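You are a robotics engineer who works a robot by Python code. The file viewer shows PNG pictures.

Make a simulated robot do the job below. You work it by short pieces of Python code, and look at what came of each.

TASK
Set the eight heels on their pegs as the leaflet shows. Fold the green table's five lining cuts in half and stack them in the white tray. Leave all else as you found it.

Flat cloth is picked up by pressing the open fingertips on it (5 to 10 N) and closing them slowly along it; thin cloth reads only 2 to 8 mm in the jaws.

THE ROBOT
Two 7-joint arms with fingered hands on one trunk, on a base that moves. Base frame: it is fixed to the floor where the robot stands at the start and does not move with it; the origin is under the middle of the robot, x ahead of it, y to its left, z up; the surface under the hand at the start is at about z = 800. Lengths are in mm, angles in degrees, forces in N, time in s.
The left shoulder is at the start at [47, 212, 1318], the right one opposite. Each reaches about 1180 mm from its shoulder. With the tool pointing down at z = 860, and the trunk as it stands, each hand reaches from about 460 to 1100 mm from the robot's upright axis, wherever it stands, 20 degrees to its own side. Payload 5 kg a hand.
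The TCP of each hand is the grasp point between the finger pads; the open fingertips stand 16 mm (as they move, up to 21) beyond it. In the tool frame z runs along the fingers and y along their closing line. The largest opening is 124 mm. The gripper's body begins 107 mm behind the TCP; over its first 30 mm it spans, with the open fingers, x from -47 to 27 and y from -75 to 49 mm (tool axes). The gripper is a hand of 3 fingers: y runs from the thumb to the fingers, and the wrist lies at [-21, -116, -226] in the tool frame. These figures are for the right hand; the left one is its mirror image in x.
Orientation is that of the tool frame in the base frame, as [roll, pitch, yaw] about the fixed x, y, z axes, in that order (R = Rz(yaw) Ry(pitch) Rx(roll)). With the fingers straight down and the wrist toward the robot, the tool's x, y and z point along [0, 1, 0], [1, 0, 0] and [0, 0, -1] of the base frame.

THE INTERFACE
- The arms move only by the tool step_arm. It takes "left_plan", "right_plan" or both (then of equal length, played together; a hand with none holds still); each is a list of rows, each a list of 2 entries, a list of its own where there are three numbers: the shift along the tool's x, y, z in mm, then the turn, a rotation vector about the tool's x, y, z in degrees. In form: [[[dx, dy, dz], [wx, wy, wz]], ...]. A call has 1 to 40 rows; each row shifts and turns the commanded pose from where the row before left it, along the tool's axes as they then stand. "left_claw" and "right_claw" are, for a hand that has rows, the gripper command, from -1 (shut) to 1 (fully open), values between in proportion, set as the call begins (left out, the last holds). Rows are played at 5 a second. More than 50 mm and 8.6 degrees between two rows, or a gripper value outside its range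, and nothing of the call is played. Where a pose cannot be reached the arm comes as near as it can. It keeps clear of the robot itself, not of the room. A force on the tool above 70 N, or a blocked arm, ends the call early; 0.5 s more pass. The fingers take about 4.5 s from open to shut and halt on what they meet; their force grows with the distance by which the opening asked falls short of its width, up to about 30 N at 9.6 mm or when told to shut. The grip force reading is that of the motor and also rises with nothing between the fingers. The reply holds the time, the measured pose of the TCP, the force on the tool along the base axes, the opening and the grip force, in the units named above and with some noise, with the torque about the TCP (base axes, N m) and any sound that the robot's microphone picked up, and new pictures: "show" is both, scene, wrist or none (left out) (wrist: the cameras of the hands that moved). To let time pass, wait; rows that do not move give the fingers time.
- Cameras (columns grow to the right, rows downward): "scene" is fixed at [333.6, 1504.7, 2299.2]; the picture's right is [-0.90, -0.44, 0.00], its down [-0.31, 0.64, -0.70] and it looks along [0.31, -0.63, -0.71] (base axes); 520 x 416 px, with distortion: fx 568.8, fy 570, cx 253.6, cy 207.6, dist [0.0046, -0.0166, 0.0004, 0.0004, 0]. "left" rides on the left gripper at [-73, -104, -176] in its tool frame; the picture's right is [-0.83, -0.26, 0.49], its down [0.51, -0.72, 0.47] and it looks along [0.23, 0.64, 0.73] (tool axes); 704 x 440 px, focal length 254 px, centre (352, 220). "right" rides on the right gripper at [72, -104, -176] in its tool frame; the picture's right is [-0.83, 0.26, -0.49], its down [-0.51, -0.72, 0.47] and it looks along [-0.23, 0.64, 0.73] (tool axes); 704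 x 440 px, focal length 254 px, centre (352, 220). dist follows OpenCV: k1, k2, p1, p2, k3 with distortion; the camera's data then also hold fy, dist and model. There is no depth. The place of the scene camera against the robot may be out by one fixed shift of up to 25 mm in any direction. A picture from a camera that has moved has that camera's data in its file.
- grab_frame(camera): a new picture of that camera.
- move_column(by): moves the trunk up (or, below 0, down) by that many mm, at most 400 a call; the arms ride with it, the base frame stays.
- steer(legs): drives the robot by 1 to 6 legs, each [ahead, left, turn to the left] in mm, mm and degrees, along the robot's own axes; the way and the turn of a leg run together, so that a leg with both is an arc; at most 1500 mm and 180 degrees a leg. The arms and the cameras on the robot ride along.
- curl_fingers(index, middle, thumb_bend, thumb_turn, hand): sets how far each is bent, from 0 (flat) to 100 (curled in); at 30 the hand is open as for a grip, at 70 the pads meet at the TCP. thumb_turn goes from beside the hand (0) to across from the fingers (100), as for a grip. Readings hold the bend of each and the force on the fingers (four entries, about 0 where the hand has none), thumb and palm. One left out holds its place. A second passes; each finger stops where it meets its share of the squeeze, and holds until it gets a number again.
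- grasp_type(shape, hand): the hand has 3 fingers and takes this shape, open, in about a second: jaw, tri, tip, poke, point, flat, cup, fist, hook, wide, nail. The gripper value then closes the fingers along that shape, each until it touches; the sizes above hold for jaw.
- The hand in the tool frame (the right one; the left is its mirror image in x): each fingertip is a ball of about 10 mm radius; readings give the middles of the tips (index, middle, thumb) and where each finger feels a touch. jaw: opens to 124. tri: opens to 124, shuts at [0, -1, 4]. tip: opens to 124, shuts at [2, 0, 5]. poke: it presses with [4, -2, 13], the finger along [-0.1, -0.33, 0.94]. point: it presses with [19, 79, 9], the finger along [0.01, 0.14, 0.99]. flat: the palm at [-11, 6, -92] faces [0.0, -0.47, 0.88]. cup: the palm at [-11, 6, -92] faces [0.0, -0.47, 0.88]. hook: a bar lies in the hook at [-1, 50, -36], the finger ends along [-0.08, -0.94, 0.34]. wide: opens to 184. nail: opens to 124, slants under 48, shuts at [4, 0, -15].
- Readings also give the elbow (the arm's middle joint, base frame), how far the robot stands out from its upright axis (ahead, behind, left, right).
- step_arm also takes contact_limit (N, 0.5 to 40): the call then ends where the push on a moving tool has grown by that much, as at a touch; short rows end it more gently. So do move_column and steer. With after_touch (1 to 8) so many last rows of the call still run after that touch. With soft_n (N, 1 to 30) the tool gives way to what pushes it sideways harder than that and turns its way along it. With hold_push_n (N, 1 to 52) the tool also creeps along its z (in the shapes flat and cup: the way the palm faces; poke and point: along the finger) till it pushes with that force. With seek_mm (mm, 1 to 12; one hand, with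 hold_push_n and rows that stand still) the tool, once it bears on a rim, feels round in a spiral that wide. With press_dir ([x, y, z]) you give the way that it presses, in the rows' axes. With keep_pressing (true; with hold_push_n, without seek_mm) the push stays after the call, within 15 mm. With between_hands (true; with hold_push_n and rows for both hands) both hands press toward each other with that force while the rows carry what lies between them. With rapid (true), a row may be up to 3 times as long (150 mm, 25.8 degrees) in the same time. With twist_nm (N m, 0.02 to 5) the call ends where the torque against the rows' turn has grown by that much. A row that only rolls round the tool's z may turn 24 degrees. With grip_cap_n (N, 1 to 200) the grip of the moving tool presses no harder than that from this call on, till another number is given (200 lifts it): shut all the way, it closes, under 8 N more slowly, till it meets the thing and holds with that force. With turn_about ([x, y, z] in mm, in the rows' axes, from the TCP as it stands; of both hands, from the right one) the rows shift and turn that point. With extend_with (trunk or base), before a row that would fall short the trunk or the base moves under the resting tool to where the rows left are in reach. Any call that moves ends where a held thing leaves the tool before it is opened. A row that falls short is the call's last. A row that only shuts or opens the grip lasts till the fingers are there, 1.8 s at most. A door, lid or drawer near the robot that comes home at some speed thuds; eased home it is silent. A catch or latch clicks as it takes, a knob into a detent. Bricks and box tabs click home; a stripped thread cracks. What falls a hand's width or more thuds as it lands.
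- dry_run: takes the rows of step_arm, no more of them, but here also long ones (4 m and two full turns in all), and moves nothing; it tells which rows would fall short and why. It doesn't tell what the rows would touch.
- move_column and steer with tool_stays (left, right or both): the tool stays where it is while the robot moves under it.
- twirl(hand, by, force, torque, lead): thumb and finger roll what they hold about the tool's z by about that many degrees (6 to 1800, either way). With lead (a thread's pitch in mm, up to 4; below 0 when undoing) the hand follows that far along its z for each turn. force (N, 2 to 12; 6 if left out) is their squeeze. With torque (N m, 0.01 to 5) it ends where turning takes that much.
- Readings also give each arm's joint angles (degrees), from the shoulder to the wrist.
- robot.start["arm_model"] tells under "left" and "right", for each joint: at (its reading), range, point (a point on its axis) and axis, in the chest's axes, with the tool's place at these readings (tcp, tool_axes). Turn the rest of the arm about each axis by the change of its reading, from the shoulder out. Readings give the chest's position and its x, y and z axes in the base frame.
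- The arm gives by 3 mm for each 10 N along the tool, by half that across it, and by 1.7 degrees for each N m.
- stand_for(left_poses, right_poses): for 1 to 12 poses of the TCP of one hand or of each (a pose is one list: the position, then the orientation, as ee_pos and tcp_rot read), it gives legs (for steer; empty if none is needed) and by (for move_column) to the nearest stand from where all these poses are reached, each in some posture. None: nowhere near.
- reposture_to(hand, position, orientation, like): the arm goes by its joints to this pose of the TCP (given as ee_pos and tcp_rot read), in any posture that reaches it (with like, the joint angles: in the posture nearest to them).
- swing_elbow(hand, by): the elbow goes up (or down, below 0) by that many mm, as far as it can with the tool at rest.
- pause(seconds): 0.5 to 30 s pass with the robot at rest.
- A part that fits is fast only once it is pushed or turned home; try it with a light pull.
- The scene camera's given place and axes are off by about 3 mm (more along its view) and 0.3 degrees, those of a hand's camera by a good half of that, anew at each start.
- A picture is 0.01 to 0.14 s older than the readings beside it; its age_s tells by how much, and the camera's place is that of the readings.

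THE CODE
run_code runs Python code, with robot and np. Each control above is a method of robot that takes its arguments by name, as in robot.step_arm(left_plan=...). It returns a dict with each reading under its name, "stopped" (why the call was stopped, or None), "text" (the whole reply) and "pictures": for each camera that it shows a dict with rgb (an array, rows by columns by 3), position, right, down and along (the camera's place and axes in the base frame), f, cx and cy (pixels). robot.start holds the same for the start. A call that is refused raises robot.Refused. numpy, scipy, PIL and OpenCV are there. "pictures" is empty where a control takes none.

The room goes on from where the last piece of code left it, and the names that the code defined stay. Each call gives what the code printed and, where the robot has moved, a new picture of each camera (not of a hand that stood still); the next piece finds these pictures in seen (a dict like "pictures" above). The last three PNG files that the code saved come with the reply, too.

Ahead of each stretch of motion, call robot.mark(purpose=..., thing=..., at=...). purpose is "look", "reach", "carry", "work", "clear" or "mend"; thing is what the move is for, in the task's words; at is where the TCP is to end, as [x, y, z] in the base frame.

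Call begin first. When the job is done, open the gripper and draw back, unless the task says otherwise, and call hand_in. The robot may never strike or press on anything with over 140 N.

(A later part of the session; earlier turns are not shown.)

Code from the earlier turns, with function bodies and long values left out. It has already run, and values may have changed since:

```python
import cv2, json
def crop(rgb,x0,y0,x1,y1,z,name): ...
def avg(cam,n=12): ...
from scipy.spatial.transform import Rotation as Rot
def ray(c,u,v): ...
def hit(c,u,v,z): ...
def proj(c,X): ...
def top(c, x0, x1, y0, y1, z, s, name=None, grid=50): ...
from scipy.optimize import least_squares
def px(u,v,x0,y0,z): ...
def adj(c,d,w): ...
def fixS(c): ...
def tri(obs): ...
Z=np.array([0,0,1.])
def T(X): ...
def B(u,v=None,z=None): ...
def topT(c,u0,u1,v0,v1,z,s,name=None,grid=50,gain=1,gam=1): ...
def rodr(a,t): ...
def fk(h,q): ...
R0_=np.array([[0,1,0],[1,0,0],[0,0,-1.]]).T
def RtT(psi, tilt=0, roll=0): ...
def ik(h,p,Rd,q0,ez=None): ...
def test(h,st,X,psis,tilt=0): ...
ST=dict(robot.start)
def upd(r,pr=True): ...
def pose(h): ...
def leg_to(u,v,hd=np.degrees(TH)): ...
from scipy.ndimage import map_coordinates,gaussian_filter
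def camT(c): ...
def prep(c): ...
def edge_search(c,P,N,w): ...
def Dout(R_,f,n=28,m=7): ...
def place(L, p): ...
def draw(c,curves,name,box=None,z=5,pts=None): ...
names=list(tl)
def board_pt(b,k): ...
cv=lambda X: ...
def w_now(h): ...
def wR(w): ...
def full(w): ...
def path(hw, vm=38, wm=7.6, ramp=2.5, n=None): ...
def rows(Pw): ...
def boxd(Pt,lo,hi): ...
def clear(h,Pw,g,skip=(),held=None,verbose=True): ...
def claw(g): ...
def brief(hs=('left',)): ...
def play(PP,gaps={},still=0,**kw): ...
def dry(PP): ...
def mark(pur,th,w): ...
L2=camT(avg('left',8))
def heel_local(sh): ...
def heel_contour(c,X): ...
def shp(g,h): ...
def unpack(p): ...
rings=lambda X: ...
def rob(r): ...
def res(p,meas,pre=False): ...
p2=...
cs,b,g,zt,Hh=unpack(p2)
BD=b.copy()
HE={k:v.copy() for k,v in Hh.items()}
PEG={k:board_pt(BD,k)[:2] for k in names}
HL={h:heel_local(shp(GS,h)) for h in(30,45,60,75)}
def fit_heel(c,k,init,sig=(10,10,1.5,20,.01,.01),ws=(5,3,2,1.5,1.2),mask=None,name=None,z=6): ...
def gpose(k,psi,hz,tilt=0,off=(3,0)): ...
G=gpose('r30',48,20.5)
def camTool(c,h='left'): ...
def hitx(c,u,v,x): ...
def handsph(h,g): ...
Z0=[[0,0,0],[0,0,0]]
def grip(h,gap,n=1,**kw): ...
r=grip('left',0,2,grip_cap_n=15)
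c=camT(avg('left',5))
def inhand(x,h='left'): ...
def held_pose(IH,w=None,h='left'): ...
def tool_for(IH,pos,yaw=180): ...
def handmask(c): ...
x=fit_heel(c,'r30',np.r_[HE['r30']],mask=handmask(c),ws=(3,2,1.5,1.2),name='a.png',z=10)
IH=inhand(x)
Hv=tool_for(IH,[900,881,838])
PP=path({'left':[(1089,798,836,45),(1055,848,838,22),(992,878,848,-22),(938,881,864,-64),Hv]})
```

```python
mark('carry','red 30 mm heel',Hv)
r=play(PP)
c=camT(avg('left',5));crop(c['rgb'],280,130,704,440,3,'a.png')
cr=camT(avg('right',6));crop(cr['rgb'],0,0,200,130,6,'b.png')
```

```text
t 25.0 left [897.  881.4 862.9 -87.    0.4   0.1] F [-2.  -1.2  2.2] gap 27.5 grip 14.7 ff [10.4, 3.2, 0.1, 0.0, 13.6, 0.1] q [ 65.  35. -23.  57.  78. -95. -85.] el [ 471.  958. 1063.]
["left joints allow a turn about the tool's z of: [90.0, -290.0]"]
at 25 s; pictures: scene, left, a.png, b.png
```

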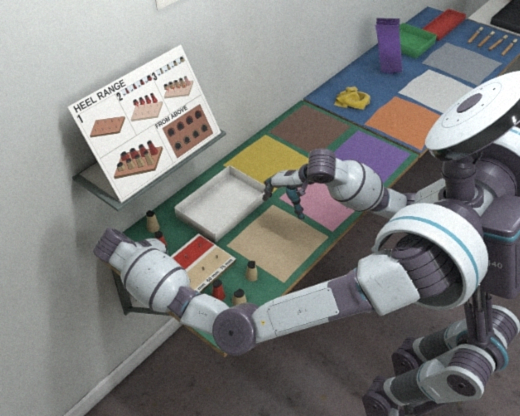

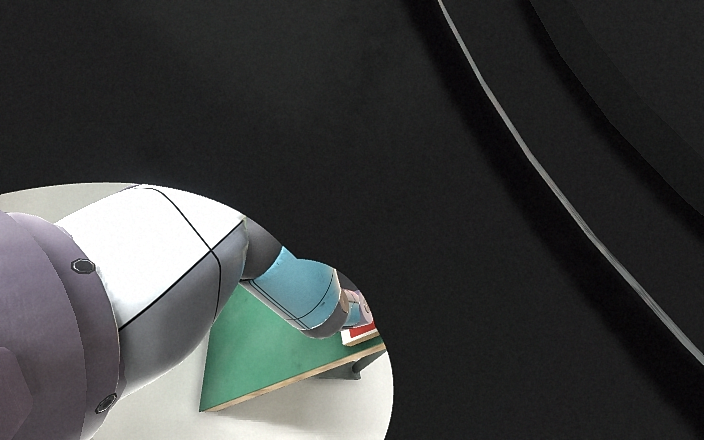

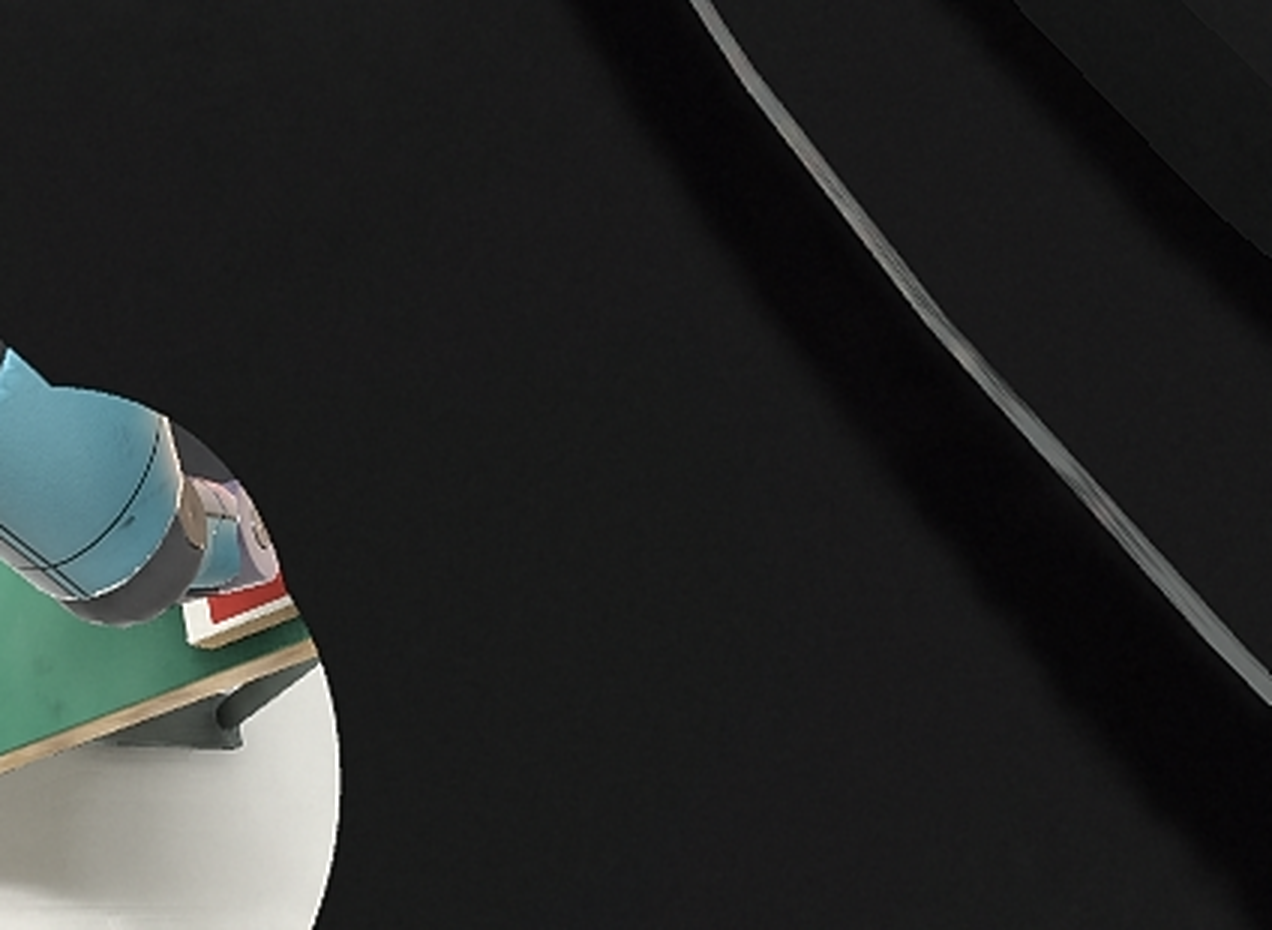

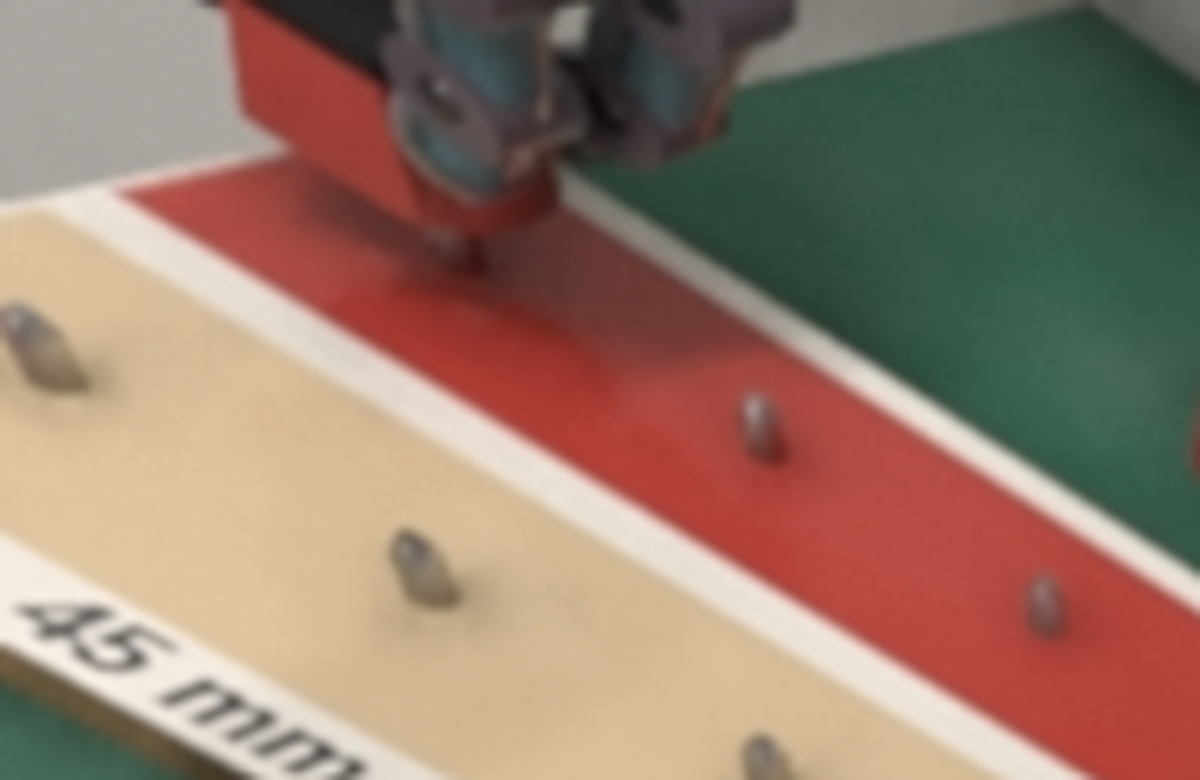

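```python
crop(c['rgb'],325,300,395,370,14,'a.png')
crop(L2['rgb'],290,345,360,440,12,'b.png')
cR3=adj(cr,p2[6:9],p2[9:12])
hp=held_pose(IH);print(hp)
def pegcurve(b,k):
    q=board_pt(b,k);t=np.linspace(0,2*np.pi,16);return [np.c_[q[0]+3*np.cos(t),q[1]+3*np.sin(t),np.full(16,b[8])],np.array([[q[0],q[1],b[8]],[q[0],q[1],b[8]+15]])]
_=draw(cR3,rings(place(HL[30],hp))+sum([pegcurve(BD,k) for k in names],[]),'c.png',(0,0,200,130),7)
print(PEG)
```

```text
[900.15156865 880.7562014  837.43873614 180.26360862  -0.29442366  -0.11577341]
{'r30': array([898.54138093, 882.80309594]), 't75': array([818.88333233, 687.00239268]), 'r60': array([898.41643387, 752.21860055]), 'r45': array([898.4789074 , 817.51084825]), 'r75': array([898.35396034, 686.92635286]), 't30': array([819.07075292, 882.87913576]), 't45': array([819.00827939, 817.58688807]), 't60': array([818.94580586, 752.29464037])}
at 25 s; pictures: a.png, b.png, c.png
```

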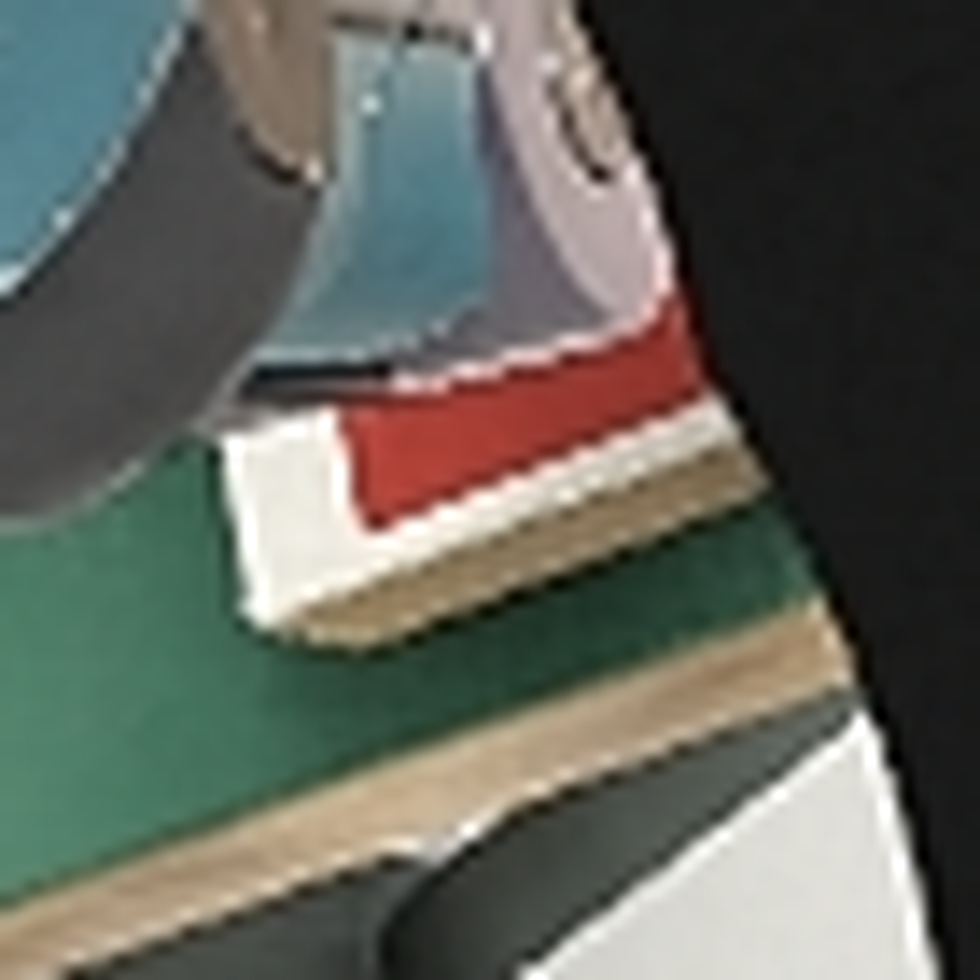

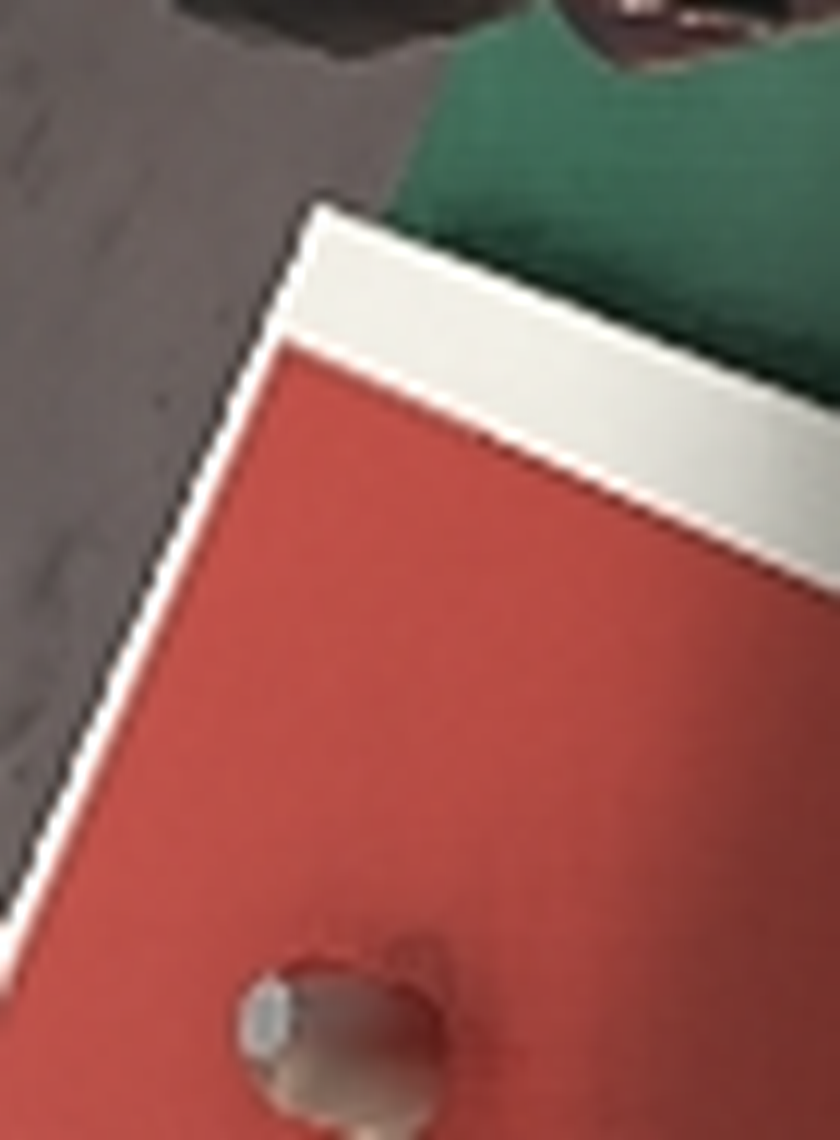

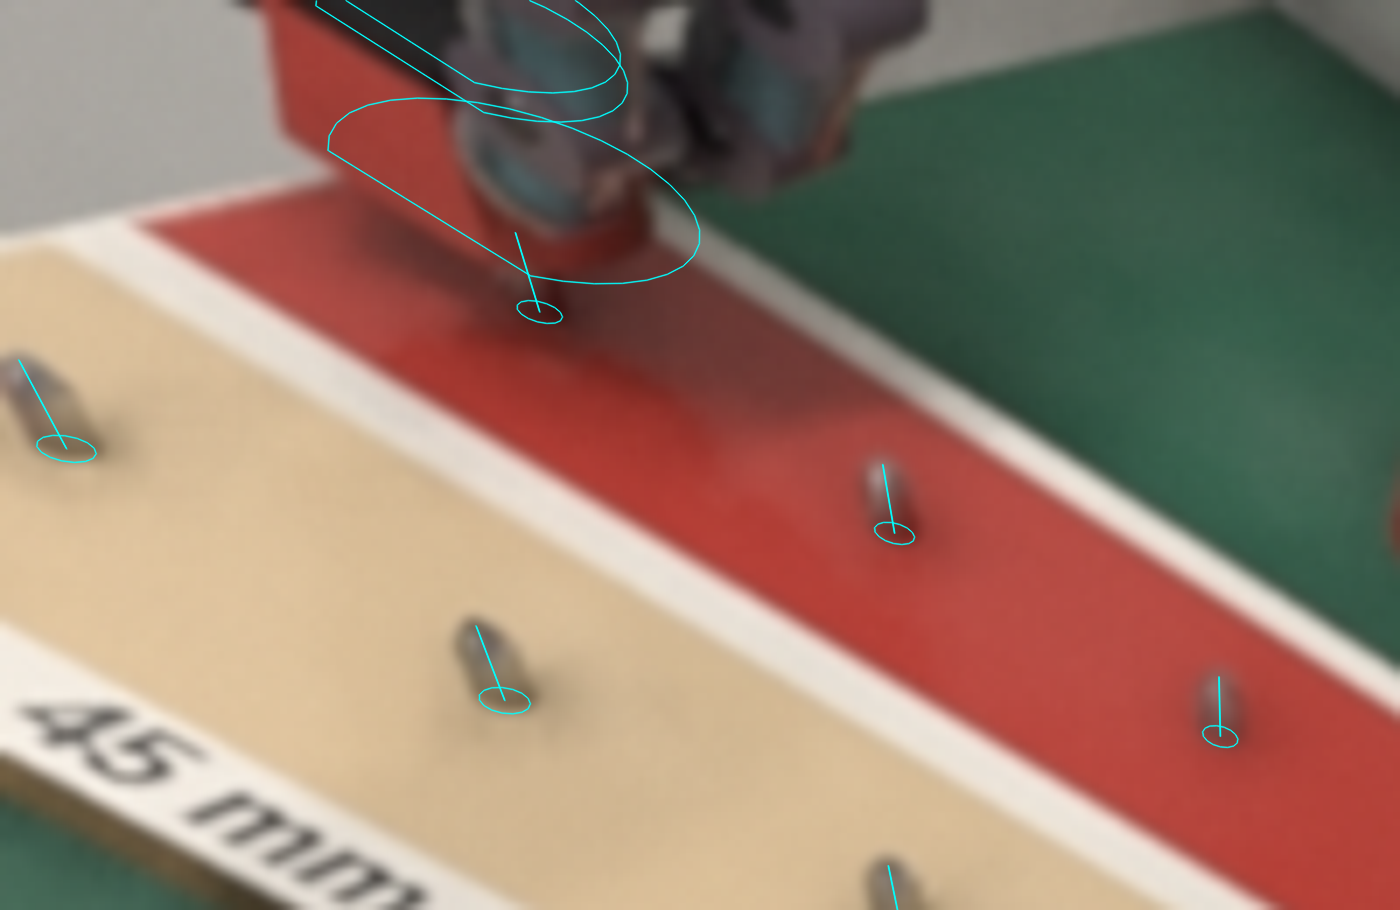

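```python
cL2=adj(L2,p2[18:21],p2[21:24])
rc=hit(cL2,*px(283,343,290,345,12),814);pt=hit(cL2,*px(265,1017,290,345,12),829.3);pb=hit(cL2,*px(368,1055,290,345,12),814);fl=hit(cL2,*px(316,203,290,345,12),814)
print(rc,pt,pb,fl,board_pt(BD,'FL'))
X=place(HL[30],hp);cor=X[[0,27]]
print(proj(cR3,cor)*7)
obsR=np.array([px(484,256,0,0,7),px(283,131,0,0,7)])
if proj(cR3,cor)[0,0]<proj(cR3,cor)[1,0]: obsR=obsR[::-1]
tc=hit(cL2,*px(429,317,280,130,4),800.5)
def f(o):
    cl=adj(c,o,np.zeros(3))
    return np.r_[(proj(cl,rc)-px(368,537,325,300,14))/.5,(proj(cl,fl)-px(250,636,325,300,14))/.8,((proj(cR3,cor+o)-obsR)/.7).ravel(),o/8]
s=least_squares(f,np.zeros(3));o=s.x;print(o,s.fun.round(1),proj(adj(c,o,np.zeros(3)),tc))
print('heel true',hp[:3]+o,'peg',(pt+pb)/2,PEG['r30'])
```

```text
[932.42991288 919.31746932 814.        ] [898.76594805 882.67440292 829.3       ] [898.07488525 886.59753148 814.        ] [942.19308079 922.07882809 814.        ] [942.03199969 921.62414902 814.01558497]
[[527.19430697 272.4108283 ]
 [324.53596533 146.93845853]]
[-3.19733324  4.52348707  0.43531083] [ 0.5  0.2  0.7 -0.4  0.   0.9 -1.   0.4 -0.4  0.6  0.1] [198.52213271 409.75369831]
heel true [896.95423541 885.27968846 837.87404696] peg [898.42041665 884.6359672  821.65      ] [898.54138093 882.80309594]
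at 25 s; pictures: none, as the robot has not moved
```

```python
def line(h,ds,step=4):
    w=w_now(h);Pw=[w]
    for d in ds:
        d=full(d);n=max(1,int(np.ceil(np.linalg.norm(d[:3])/step)));w0=Pw[-1]
        Pw+=[w0+d*(i+1)/n for i in range(n)]
    return {h:np.array(Pw)}
PP=line('left',[(1.6,-2.5,-5),(0,0,-22)]);w0=w_now('left')
mark('carry','red 30 mm heel',w0[:3]+[1.6,-2.5,-24])
r=play(PP,contact_limit=5)
print('base z',held_pose(IH)[:3]+o,ST['left_torque'],ST['left_fingertips'])
cr=camT(avg('right',4));crop(cr['rgb'],0,0,200,130,6,'b.png')
```

```text
STOPPED: stopped in row 8 (left hand): the force on the tool changed by as much as was asked; the commanded pose now lies on the row's line, as far along as the tool got
t 27.4 left [898.2 878.  840.1 -87.    0.4   0. ] F [0.4 0.  1.9] gap 27.5 grip 15.0 ff [11.1, 3.5, 0.0, 0.0, 14.5, 0.1] q [ 64.  34. -23.  55.  77. -94. -87.] el [ 473.  952. 1058.]
["left joints allow a turn about the tool's z of: [90.0, -280.0]", "stopped in row 8 (left hand): the force on the tool changed by as much as was asked; the commanded pose now lies on the row's line, as far along as the tool got"]
base z [898.07084285 881.9619284  815.06863885] [0.01, 0.02, 0.0] [[-8.9, 23.0, 5.5], [16.4, 22.7, 5.1], [-0.2, -27.7, 5.1]]
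at 27 s; pictures: scene, left, b.png
```

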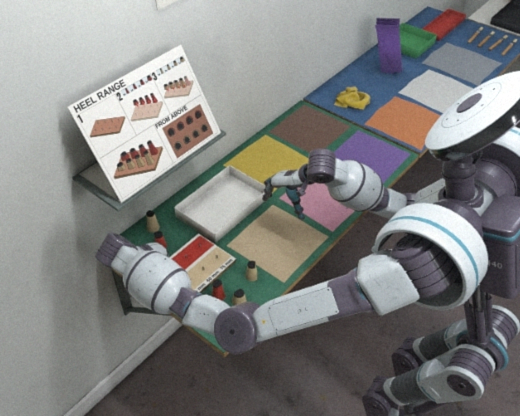

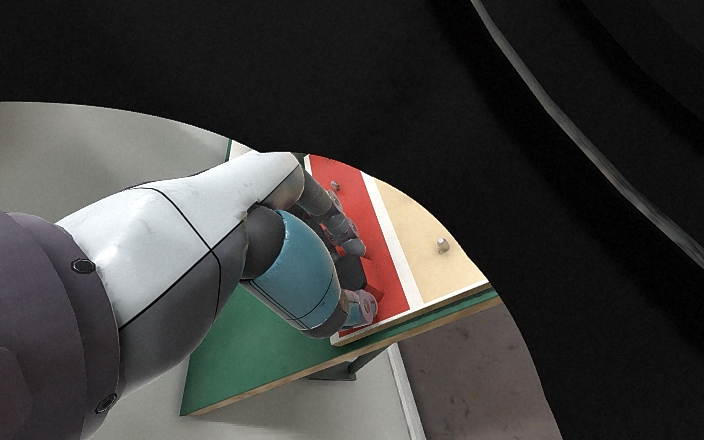

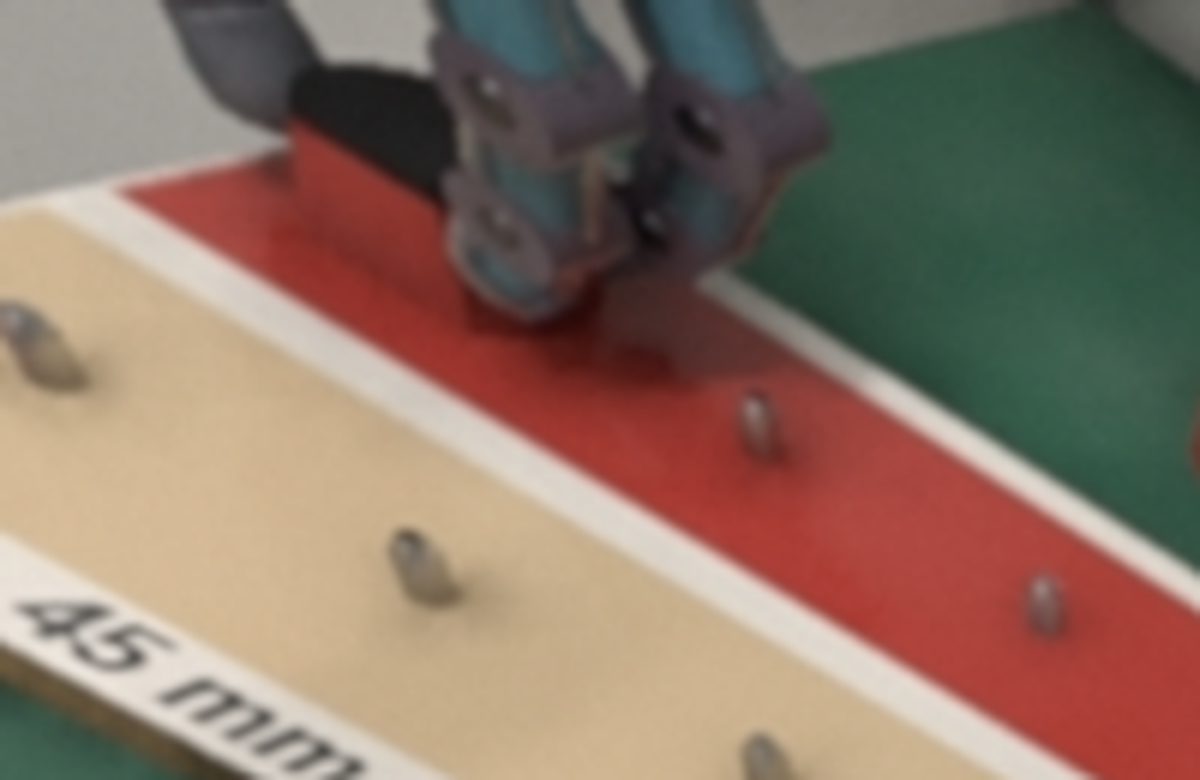

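```python
mark('work','red 30 mm heel',w_now('left'))
r=upd(robot.step_arm(left_plan=[Z0]*3,hold_push_n=10));brief();print(r['text'].split('\n')[-3:],held_pose(IH)[:3]+o,ST['left_fingertips'])
c=camT(avg('left',5));crop(c['rgb'],300,150,480,360,5,'a.png')
```

```text
t 28.3 left [898.5 878.2 839.6 -86.9   0.4   0.1] F [-0.3  1.3 10. ] gap 27.5 grip 15.0 ff [12.0, 4.5, 0.0, 0.0, 16.7, 0.0] q [ 64.  34. -23.  55.  77. -93. -87.] el [ 473.  951. 1058.]
['stands out: [840.0, 260.0, 610.0, 400.0]', 'chest position: [257.1, 434.9, 1324.9]', 'chest axes: [[0.9178, -0.2323, -0.3219], [0.2455, 0.9694, 0.0003], [0.312, -0.0793, 0.9468]]'] [898.47884374 882.16609944 814.57404696] [[-8.9, 23.0, 5.5], [15.3, 22.9, 5.4], [0.2, -29.1, 4.2]]
at 28 s; pictures: scene, a.png
```

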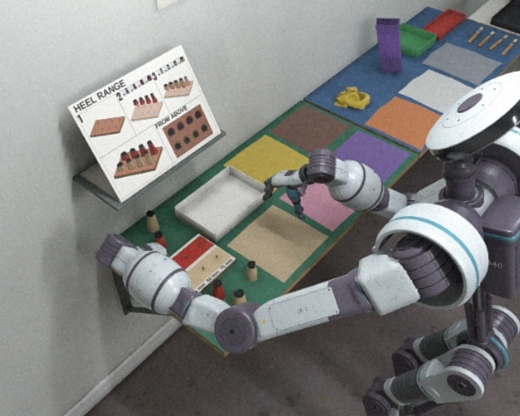

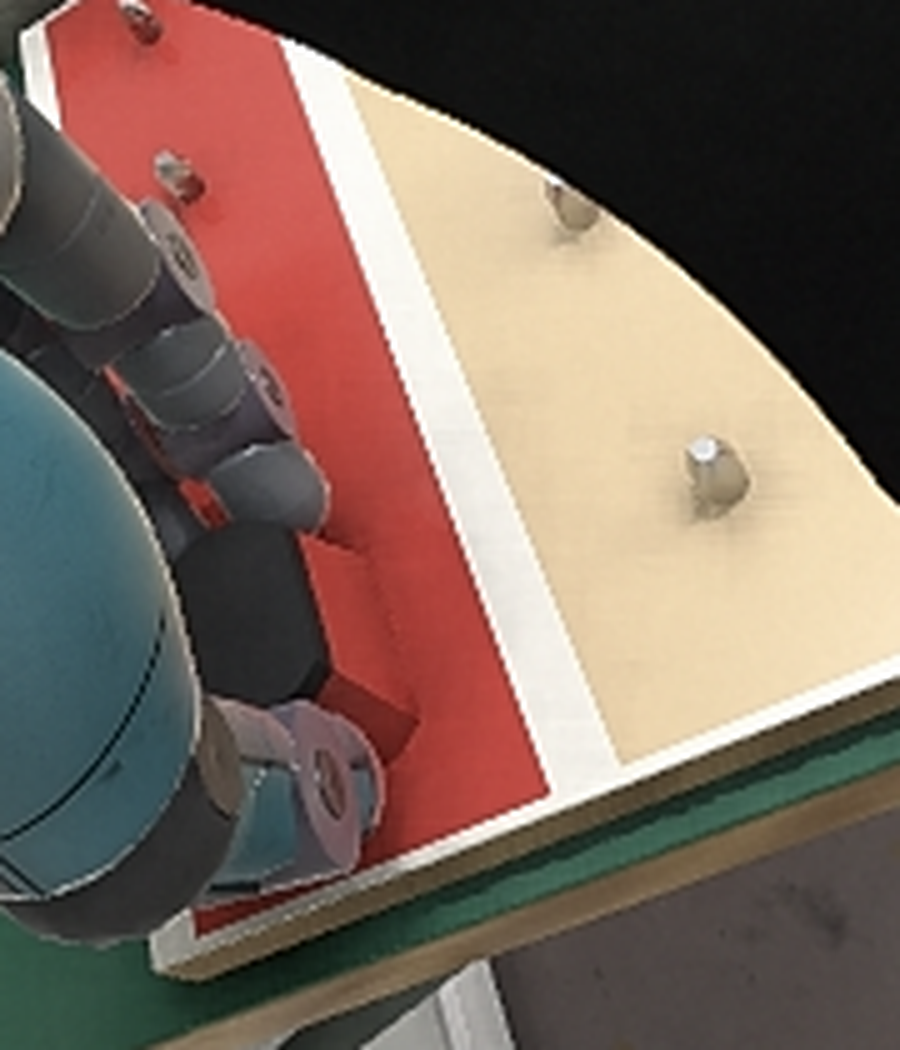

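```python
# board model about the centre of the peg field: edges as (kind, coordinate index)
BG=np.array([83.2,-91.2,136.8,73.5,6.,-6.,-73.5,134.1])  # far, near, half width, red far, red near, tan far, tan near, band half width
def board_edges(G_,step=6):
    E=[]
    for i,hw in((0,2),(1,2),(3,7),(4,7),(5,7)):
        for t in np.linspace(-.96,.96,44): E.append((G_[i],t*G_[hw],0,1))
    for sg in(1,-1):
        for t in np.linspace(.03,.97,28): E.append((G_[1]+t*(G_[0]-G_[1]),sg*G_[2],1,0))
        for t in np.linspace(.08,.92,12): E.append((G_[4]+t*(G_[3]-G_[4]),sg*G_[7],1,0))
    E=np.array(E);return np.c_[E[:,:2],np.zeros(len(E))],np.c_[E[:,2:],np.zeros(len(E))]
def white_edge(c,Pq,N,side,w):
    # edge between white (on side*N) and anything darker, in the blue channel
    prep(c);ts=np.arange(-w-1.5,w+1.51,.25);Q=Pq[:,None,:]+ts[None,:,None]*(N*side[:,None])[:,None,:]
    val=np.stack([map_coordinates(g_,[Q[...,1],Q[...,0]],order=1,mode='constant') for g_ in c['g']],-1)
    bl=val[...,2];G_=bl[:,4:]-bl[:,:-4];tt=ts[2:-2];i=G_.argmax(1);r_=np.arange(len(Pq));gm=G_[r_,i]
    Wt=np.clip(G_-.6*gm[:,None],0,None)*(np.abs(tt[None]-tt[i][:,None])<=1.3);t=(Wt*tt).sum(1)/(Wt.sum(1)+1e-9)
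    wv=val[r_,np.clip(i+6,0,len(ts)-1)]
    ok=(gm>10)&(np.abs(t)<w)&(wv.min(1)>80)&(wv.min(1)>.72*wv.max(1))
    H_,W_=c['rgb'].shape[:2];ok&=(Pq[:,0]>8)&(Pq[:,0]<W_-8)&(Pq[:,1]>8)&(Pq[:,1]<H_-8)
    return Pq+t[:,None]*N*side[:,None],ok
WD=np.array([(-1,0,0)]*44+[(1,0,0)]*44+[(1,0,0)]*44+[(-1,0,0)]*44+[(1,0,0)]*44+[(0,-1,0)]*28+[(0,1,0)]*12+[(0,1,0)]*28+[(0,-1,0)]*12,float)
def board_meas(c,x,G_,w,mask=None):
    E,Tn=board_edges(G_);Pq=proj(c,place(E,x));good=~np.isnan(Pq).any(1);Pq=np.nan_to_num(Pq,nan=-50)
    tn=np.nan_to_num(proj(c,place(E+Tn,x)),nan=-49)-Pq;N=np.c_[tn[:,1],-tn[:,0]];N/=np.linalg.norm(N,axis=1)[:,None]+1e-9
    side=np.sign(((np.nan_to_num(proj(c,place(E+WD,x)))-Pq)*N).sum(1))
    Q,ok=white_edge(c,Pq,N,side,w);ok&=good
    if mask is not None: ok&=mask(Pq)
    return N,Q,ok
HANDPOLY=np.array([(0,205),(55,215),(140,180),(262,143),(297,148),(338,182),(372,245),(345,262),(350,290),(386,305),(386,350),(300,352),(240,295),(130,440),(0,440)],np.float32)
lmask=lambda Pq:np.array([cv2.pointPolygonTest(HANDPOLY,(float(q[0]),float(q[1])),False)<0 for q in Pq])
BX=np.array([BD[0],BD[1],BD[8],BD[2]])
def fit_board(c,init,sig=(8,8,4,1.,.3,.3),ws=(6,4,2.5,1.5,1.2),mask=lmask,name=None,z=3):
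    x0=full(init);x=x0.copy();E,_=board_edges(BG)
    for w in ws:
        N,Q,ok=board_meas(c,x,BG,w,mask)
        f=lambda x:np.r_[rob(((proj(c,place(E[ok],x))-Q[ok])*N[ok]).sum(1)/.3),(x-x0)/sig]
        s=least_squares(f,x,x_scale='jac');x=s.x
    e=((proj(c,place(E[ok],x))-Q[ok])*N[ok]).sum(1);sd=np.sqrt(np.diag(np.linalg.inv(s.jac.T@s.jac)))
    print('board',x.round(2),'sd',sd[:3].round(2),'n',ok.sum(),'med %.2f inl %.2f'%(np.median(np.abs(e)),np.mean(np.abs(e)<.6)))
    if name:
        cv_=[]
        for k in names: q=peg_at(x,k);cv_.append(np.array([q,q+[0,0,15.3]]))
        Qq=Q[ok];box=(max(0,int(Qq[:,0].min())-20),max(0,int(Qq[:,1].min())-20),int(Qq[:,0].max())+20,int(Qq[:,1].max())+20)
        draw(c,cv_,name,box,z,Qq)
    return x
def peg_at(x,k): return place(np.array([[BD[3]/2*(1 if k[0]=='r' else -1),BD[4]*(1.5-(int(k[1:])-30)/15),0]]),x)[0]
# calibrate printed edges on the earlier views
cal=[(cs[0],lmask),(cs[1],lambda Pq:Pq[:,0]<300),(cL2,lmask)]
for w in(2.5,1.5,1.2):
    ms=[board_meas(cc,BX,BG,w,m) for cc,m in cal];G0=BG.copy()
    s=least_squares(lambda G_:np.concatenate([rob(((proj(cc,place(board_edges(G_)[0][ok],BX))-Q[ok])*N[ok]).sum(1)/.3) for (cc,m),(N,Q,ok) in zip(cal,ms)]+[(G_-G0)/2]),BG);BG=s.x
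print(BG.round(2),[m[2].sum() for m in ms])
c30=c
xb=fit_board(c,BX-np.r_[o,0],name='a.png',z=4);print(peg_at(xb,'r30'))
x=fit_heel(c,'r30',held_pose(IH),sig=(3,3,1,5,1,1),mask=handmask(c),ws=(2,1.5,1.2),name='b.png',z=10)
```

```text
[ 83.41 -91.11 137.15  73.68   7.44  -5.11 -73.5  133.67] [np.int64(287), np.int64(267), np.int64(62)]
board [861.22 779.27 811.23  -0.64  -0.91   0.15] sd [0.18 0.39 0.76] n 93 med 0.20 inl 0.94
[902.03977602 876.75144845 809.57866124]
r30 [901.8 879.  814.9 179.5  -0.5   0. ] n 31 / 78 med 0.14 inl 0.90
at 28 s; pictures: a.png, b.png
```

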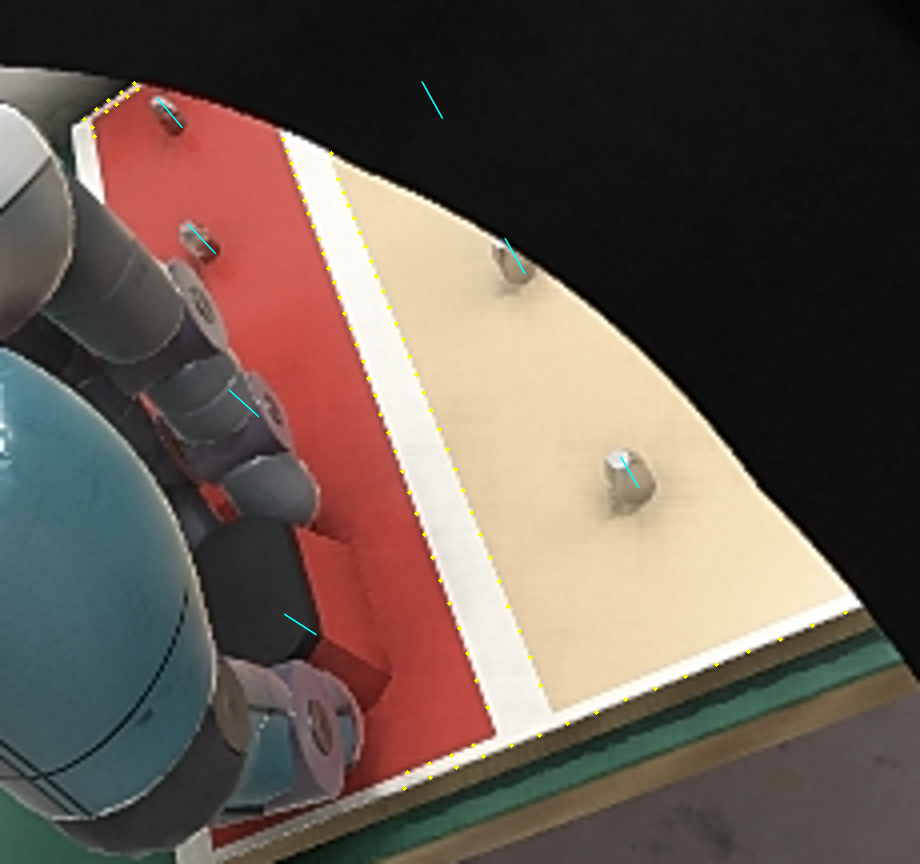

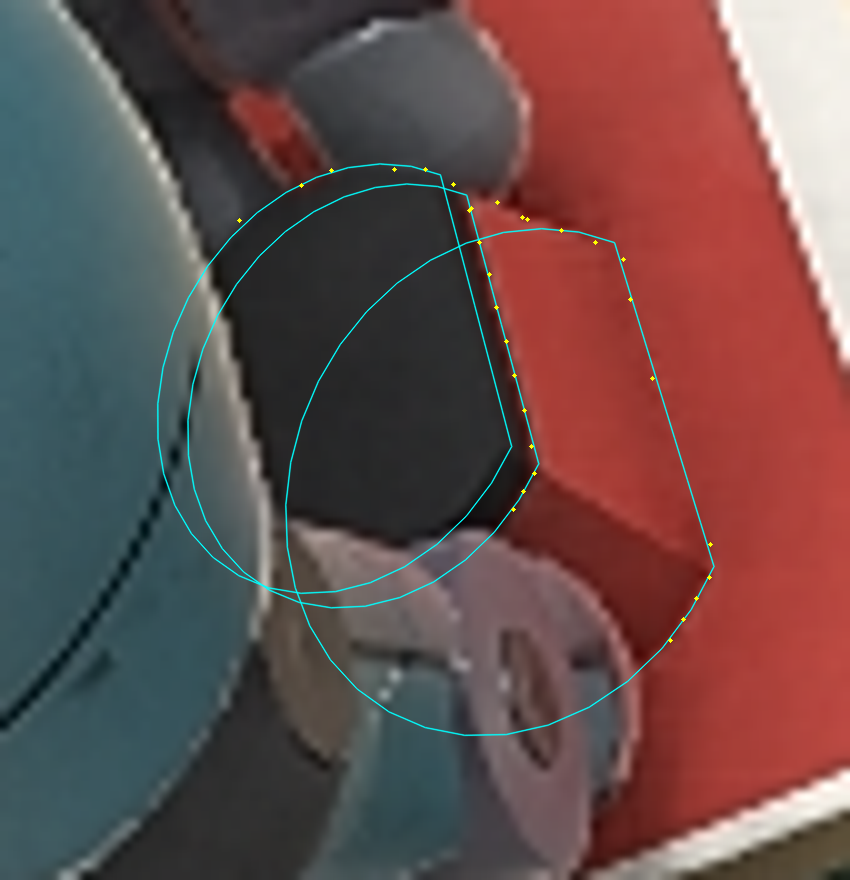

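```python
du,dv=BD[3]/2,BD[4]
pts=[((-du,1.5*dv,15.3),(703,450)),((-du,1.5*dv,0),(720,489)),((BG[0],BG[2],0),(150,972)),((BG[3],BG[7],0),(197,935)),((BG[4],BG[7],0),(549,794)),((du,-.5*dv,15.3),(165,160)),((du,-.5*dv,0),(190,190)),((du,-1.5*dv,15.3),(127,10)),((du,-1.5*dv,0),(147,32)),((BG[0],-BG[2],0),(20,32)),((-du,.5*dv,0),(577,212))]
Xp=np.array([a for a,_ in pts]);Op=np.array([px(*b_,300,150,5) for _,b_ in pts])
s=least_squares(lambda x:np.r_[((proj(c30,place(Xp,x))-Op)/.5).ravel(),x[4:]/.3],full(BX));print(s.x.round(2),s.fun.round(1),peg_at(s.x,'r30'))
cr=adj(camT(avg('right',8)),p2[6:9],p2[9:12])
X=place(HL[30],[*PEG['r30'],814,180])
_=draw(cr,rings(X),'a.png',(20,0,130,75),12)
```

```text
[862.09 780.49 812.78  -0.54  -0.27  -0.14] [-0.6 -1.1  1.3 -1.4  1.5  0.6 -0.1 -0.4 -3.   0.6 -2.1 -0.9  1.5  1.5 -1.9 -4.   2.6  2.  -0.8  1.5  1.8  2.3 -0.9 -0.5] [902.74007731 878.05346931 812.41002687]
at 28 s; pictures: a.png
```

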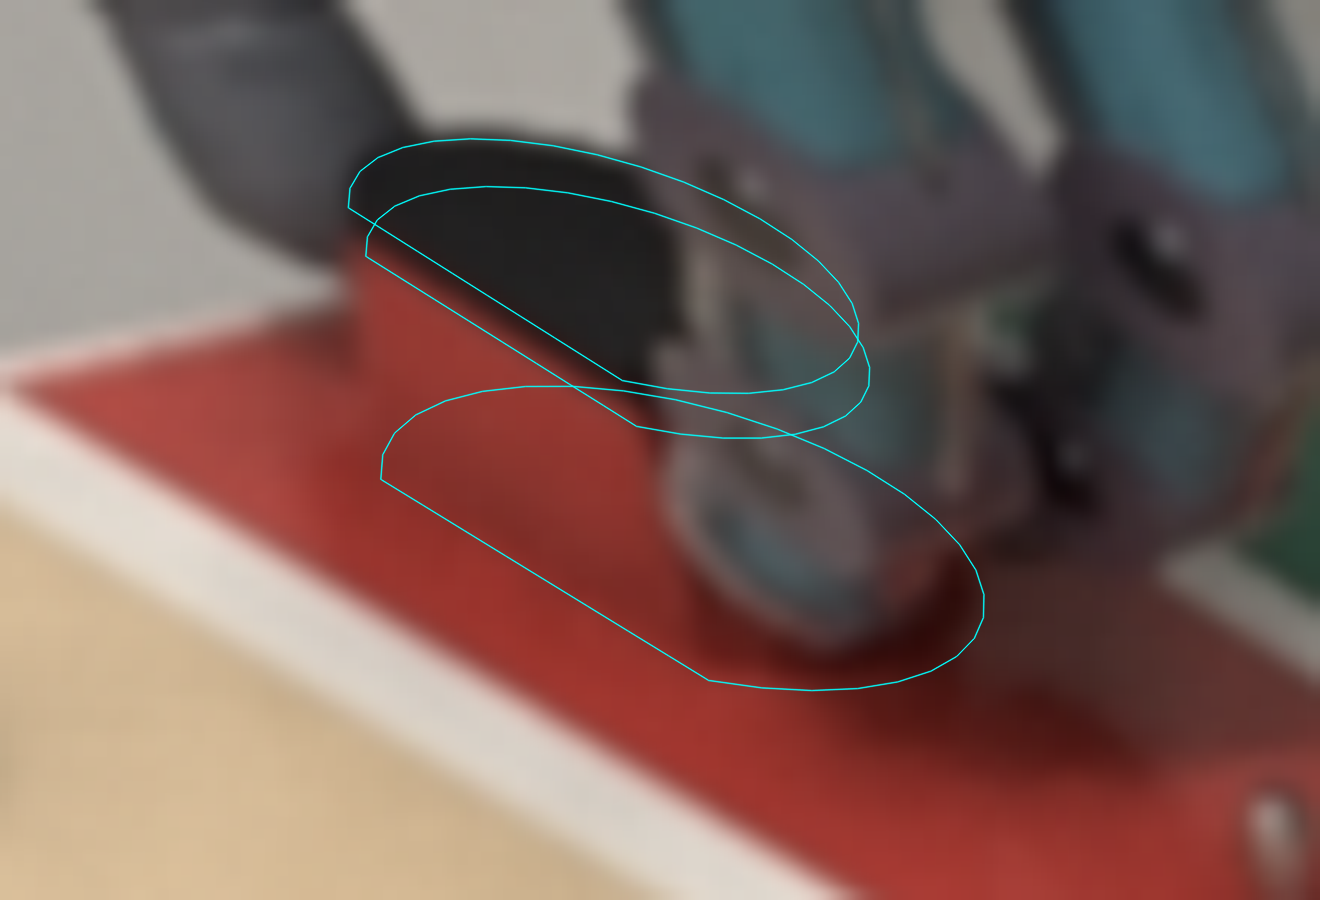

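```python
r=upd(robot.step_arm(left_plan=[Z0]*4,hold_push_n=24,grip_cap_n=24));brief();print([l for l in r['text'].split('\n') if not l.startswith(('right','chest'))][-8:],held_pose(IH)[:3],ST['left_fingertips'])
c=camT(avg('left',5));x=fit_heel(c,'r30',held_pose(IH),sig=(3,3,1,5,1,1),mask=handmask(c),ws=(2,1.5,1.2))
cr2=adj(camT(avg('right',8)),p2[6:9],p2[9:12])
_=draw(cr2,rings(X),'a.png',(20,0,130,75),12)
```

```text
t 29.4 left [898.6 877.8 838.1 -86.9   0.4   0.4] F [-2.5 -0.4 23. ] gap 29.3 grip 24.7 ff [20.7, 9.3, 0.0, 0.0, 28.0, 0.1] q [ 64.  33. -23.  54.  77. -93. -88.] el [ 474.  950. 1058.]
['left_fingertips: [[-8.8, 22.5, 5.4], [15.2, 22.2, 3.6], [0.1, -28.5, 2.6]]', 'left_touch: [[-6.2, 15.7, 6.1], [10.0, 15.2, 7.1], [1.1, -21.0, 4.6]]', 'left_joint angles: [64.5, 33.4, -23.3, 54.2, 77.2, -93.0, -87.9]', 'left_elbow: [695.0, 802.1, 1058.0]', "left joints allow a turn about the tool's z of: [80.0, -280.0]", 'trunk travel left (down, up): [-505.0, 59.0]', 'robot x, y, heading: [231.6, 442.0, -14.2]', 'stands out: [840.0, 260.0, 610.0, 400.0]'] [901.93359837 877.16552796 812.65542576] [[-8.8, 22.5, 5.4], [15.2, 22.2, 3.6], [0.1, -28.5, 2.6]]
r30 [902.  878.4 813.6 179.1  -0.9   0.2] n 30 / 77 med 0.13 inl 0.90
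at 29 s; pictures: scene, a.png
```

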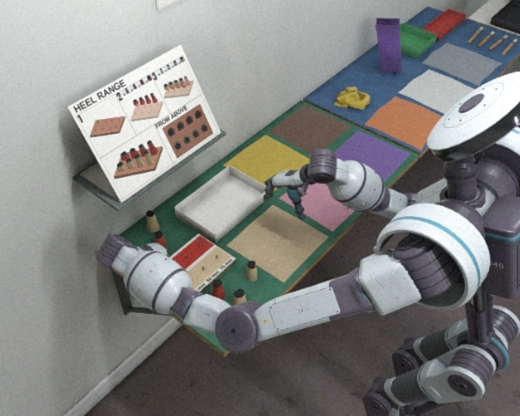

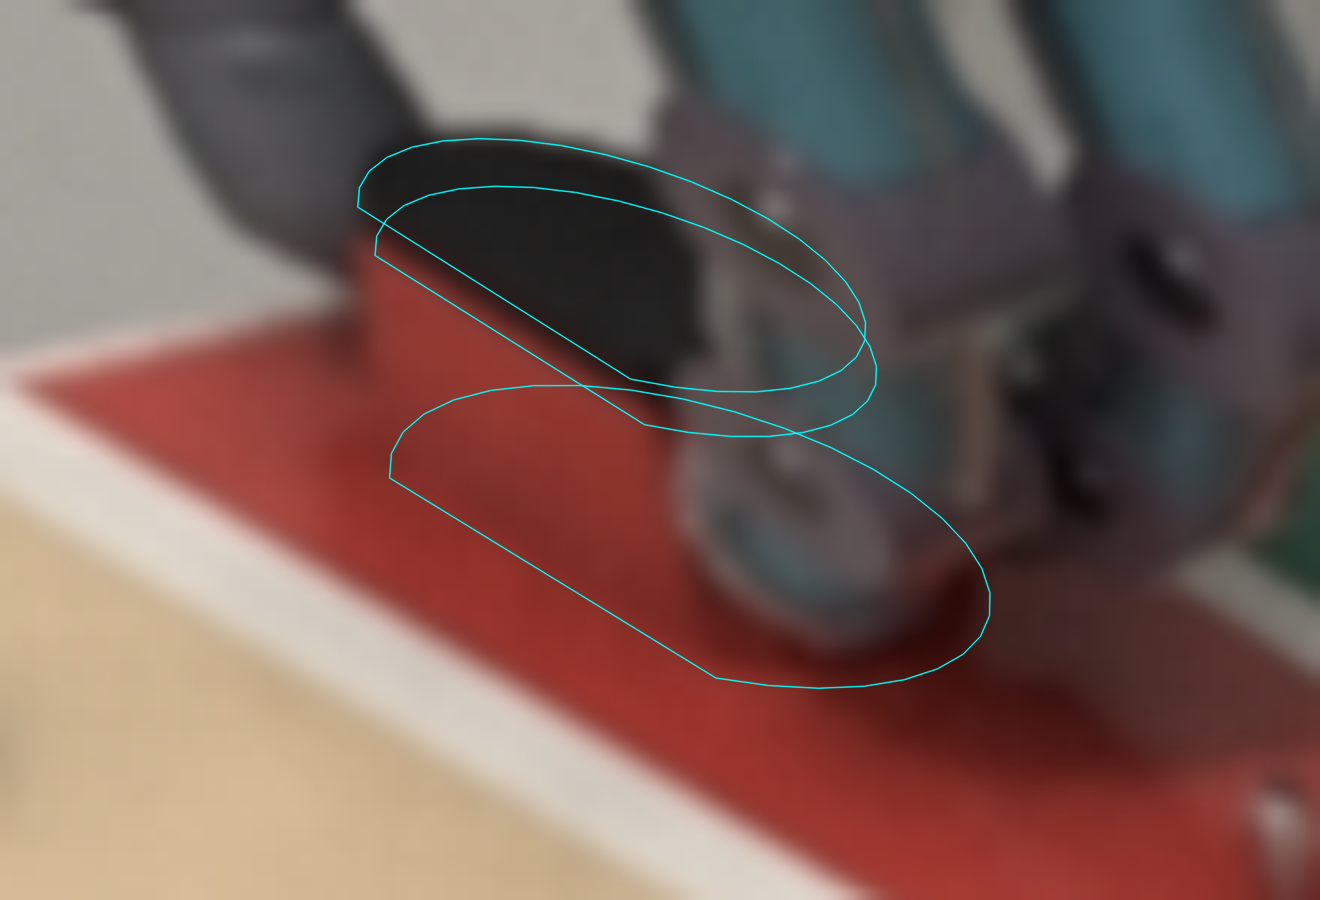

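```python
r=upd(robot.step_arm(left_plan=[[[0,0,-2],[0,0,0]],[[0,0,-2],[0,0,0]],Z0,Z0]));brief();print(T(ST['left_mean force']),ST['left_torque'],held_pose(IH)[:3],ST['left_fingertips'],r['text'].split('\n')[-2:])
cr3=adj(camT(avg('right',8)),p2[6:9],p2[9:12])
_=draw(cr3,rings(X),'a.png',(20,0,130,75),12)
```

```text
t 30.3 left [898.4 877.7 838.4 -86.9   0.4   0.3] F [-0.7 -0.2 16.6] gap 29.3 grip 24.4 ff [19.0, 9.3, 0.1, 0.0, 26.7, 0.0] q [ 64.  33. -23.  55.  77. -93. -88.] el [ 473.  951. 1057.]
[-0.69724885  0.18232948 16.74      ] [0.03, 0.01, 0.0] [901.69553264 877.11338812 812.94978502] [[-7.9, 22.2, 5.1], [16.3, 21.7, 4.4], [0.1, -28.5, 2.6]] ['chest position: [256.1, 434.7, 1324.6]', 'chest axes: [[0.918, -0.2323, -0.3215], [0.2456, 0.9694, 0.0007], [0.3115, -0.0796, 0.9469]]']
at 30 s; pictures: scene, a.png
```

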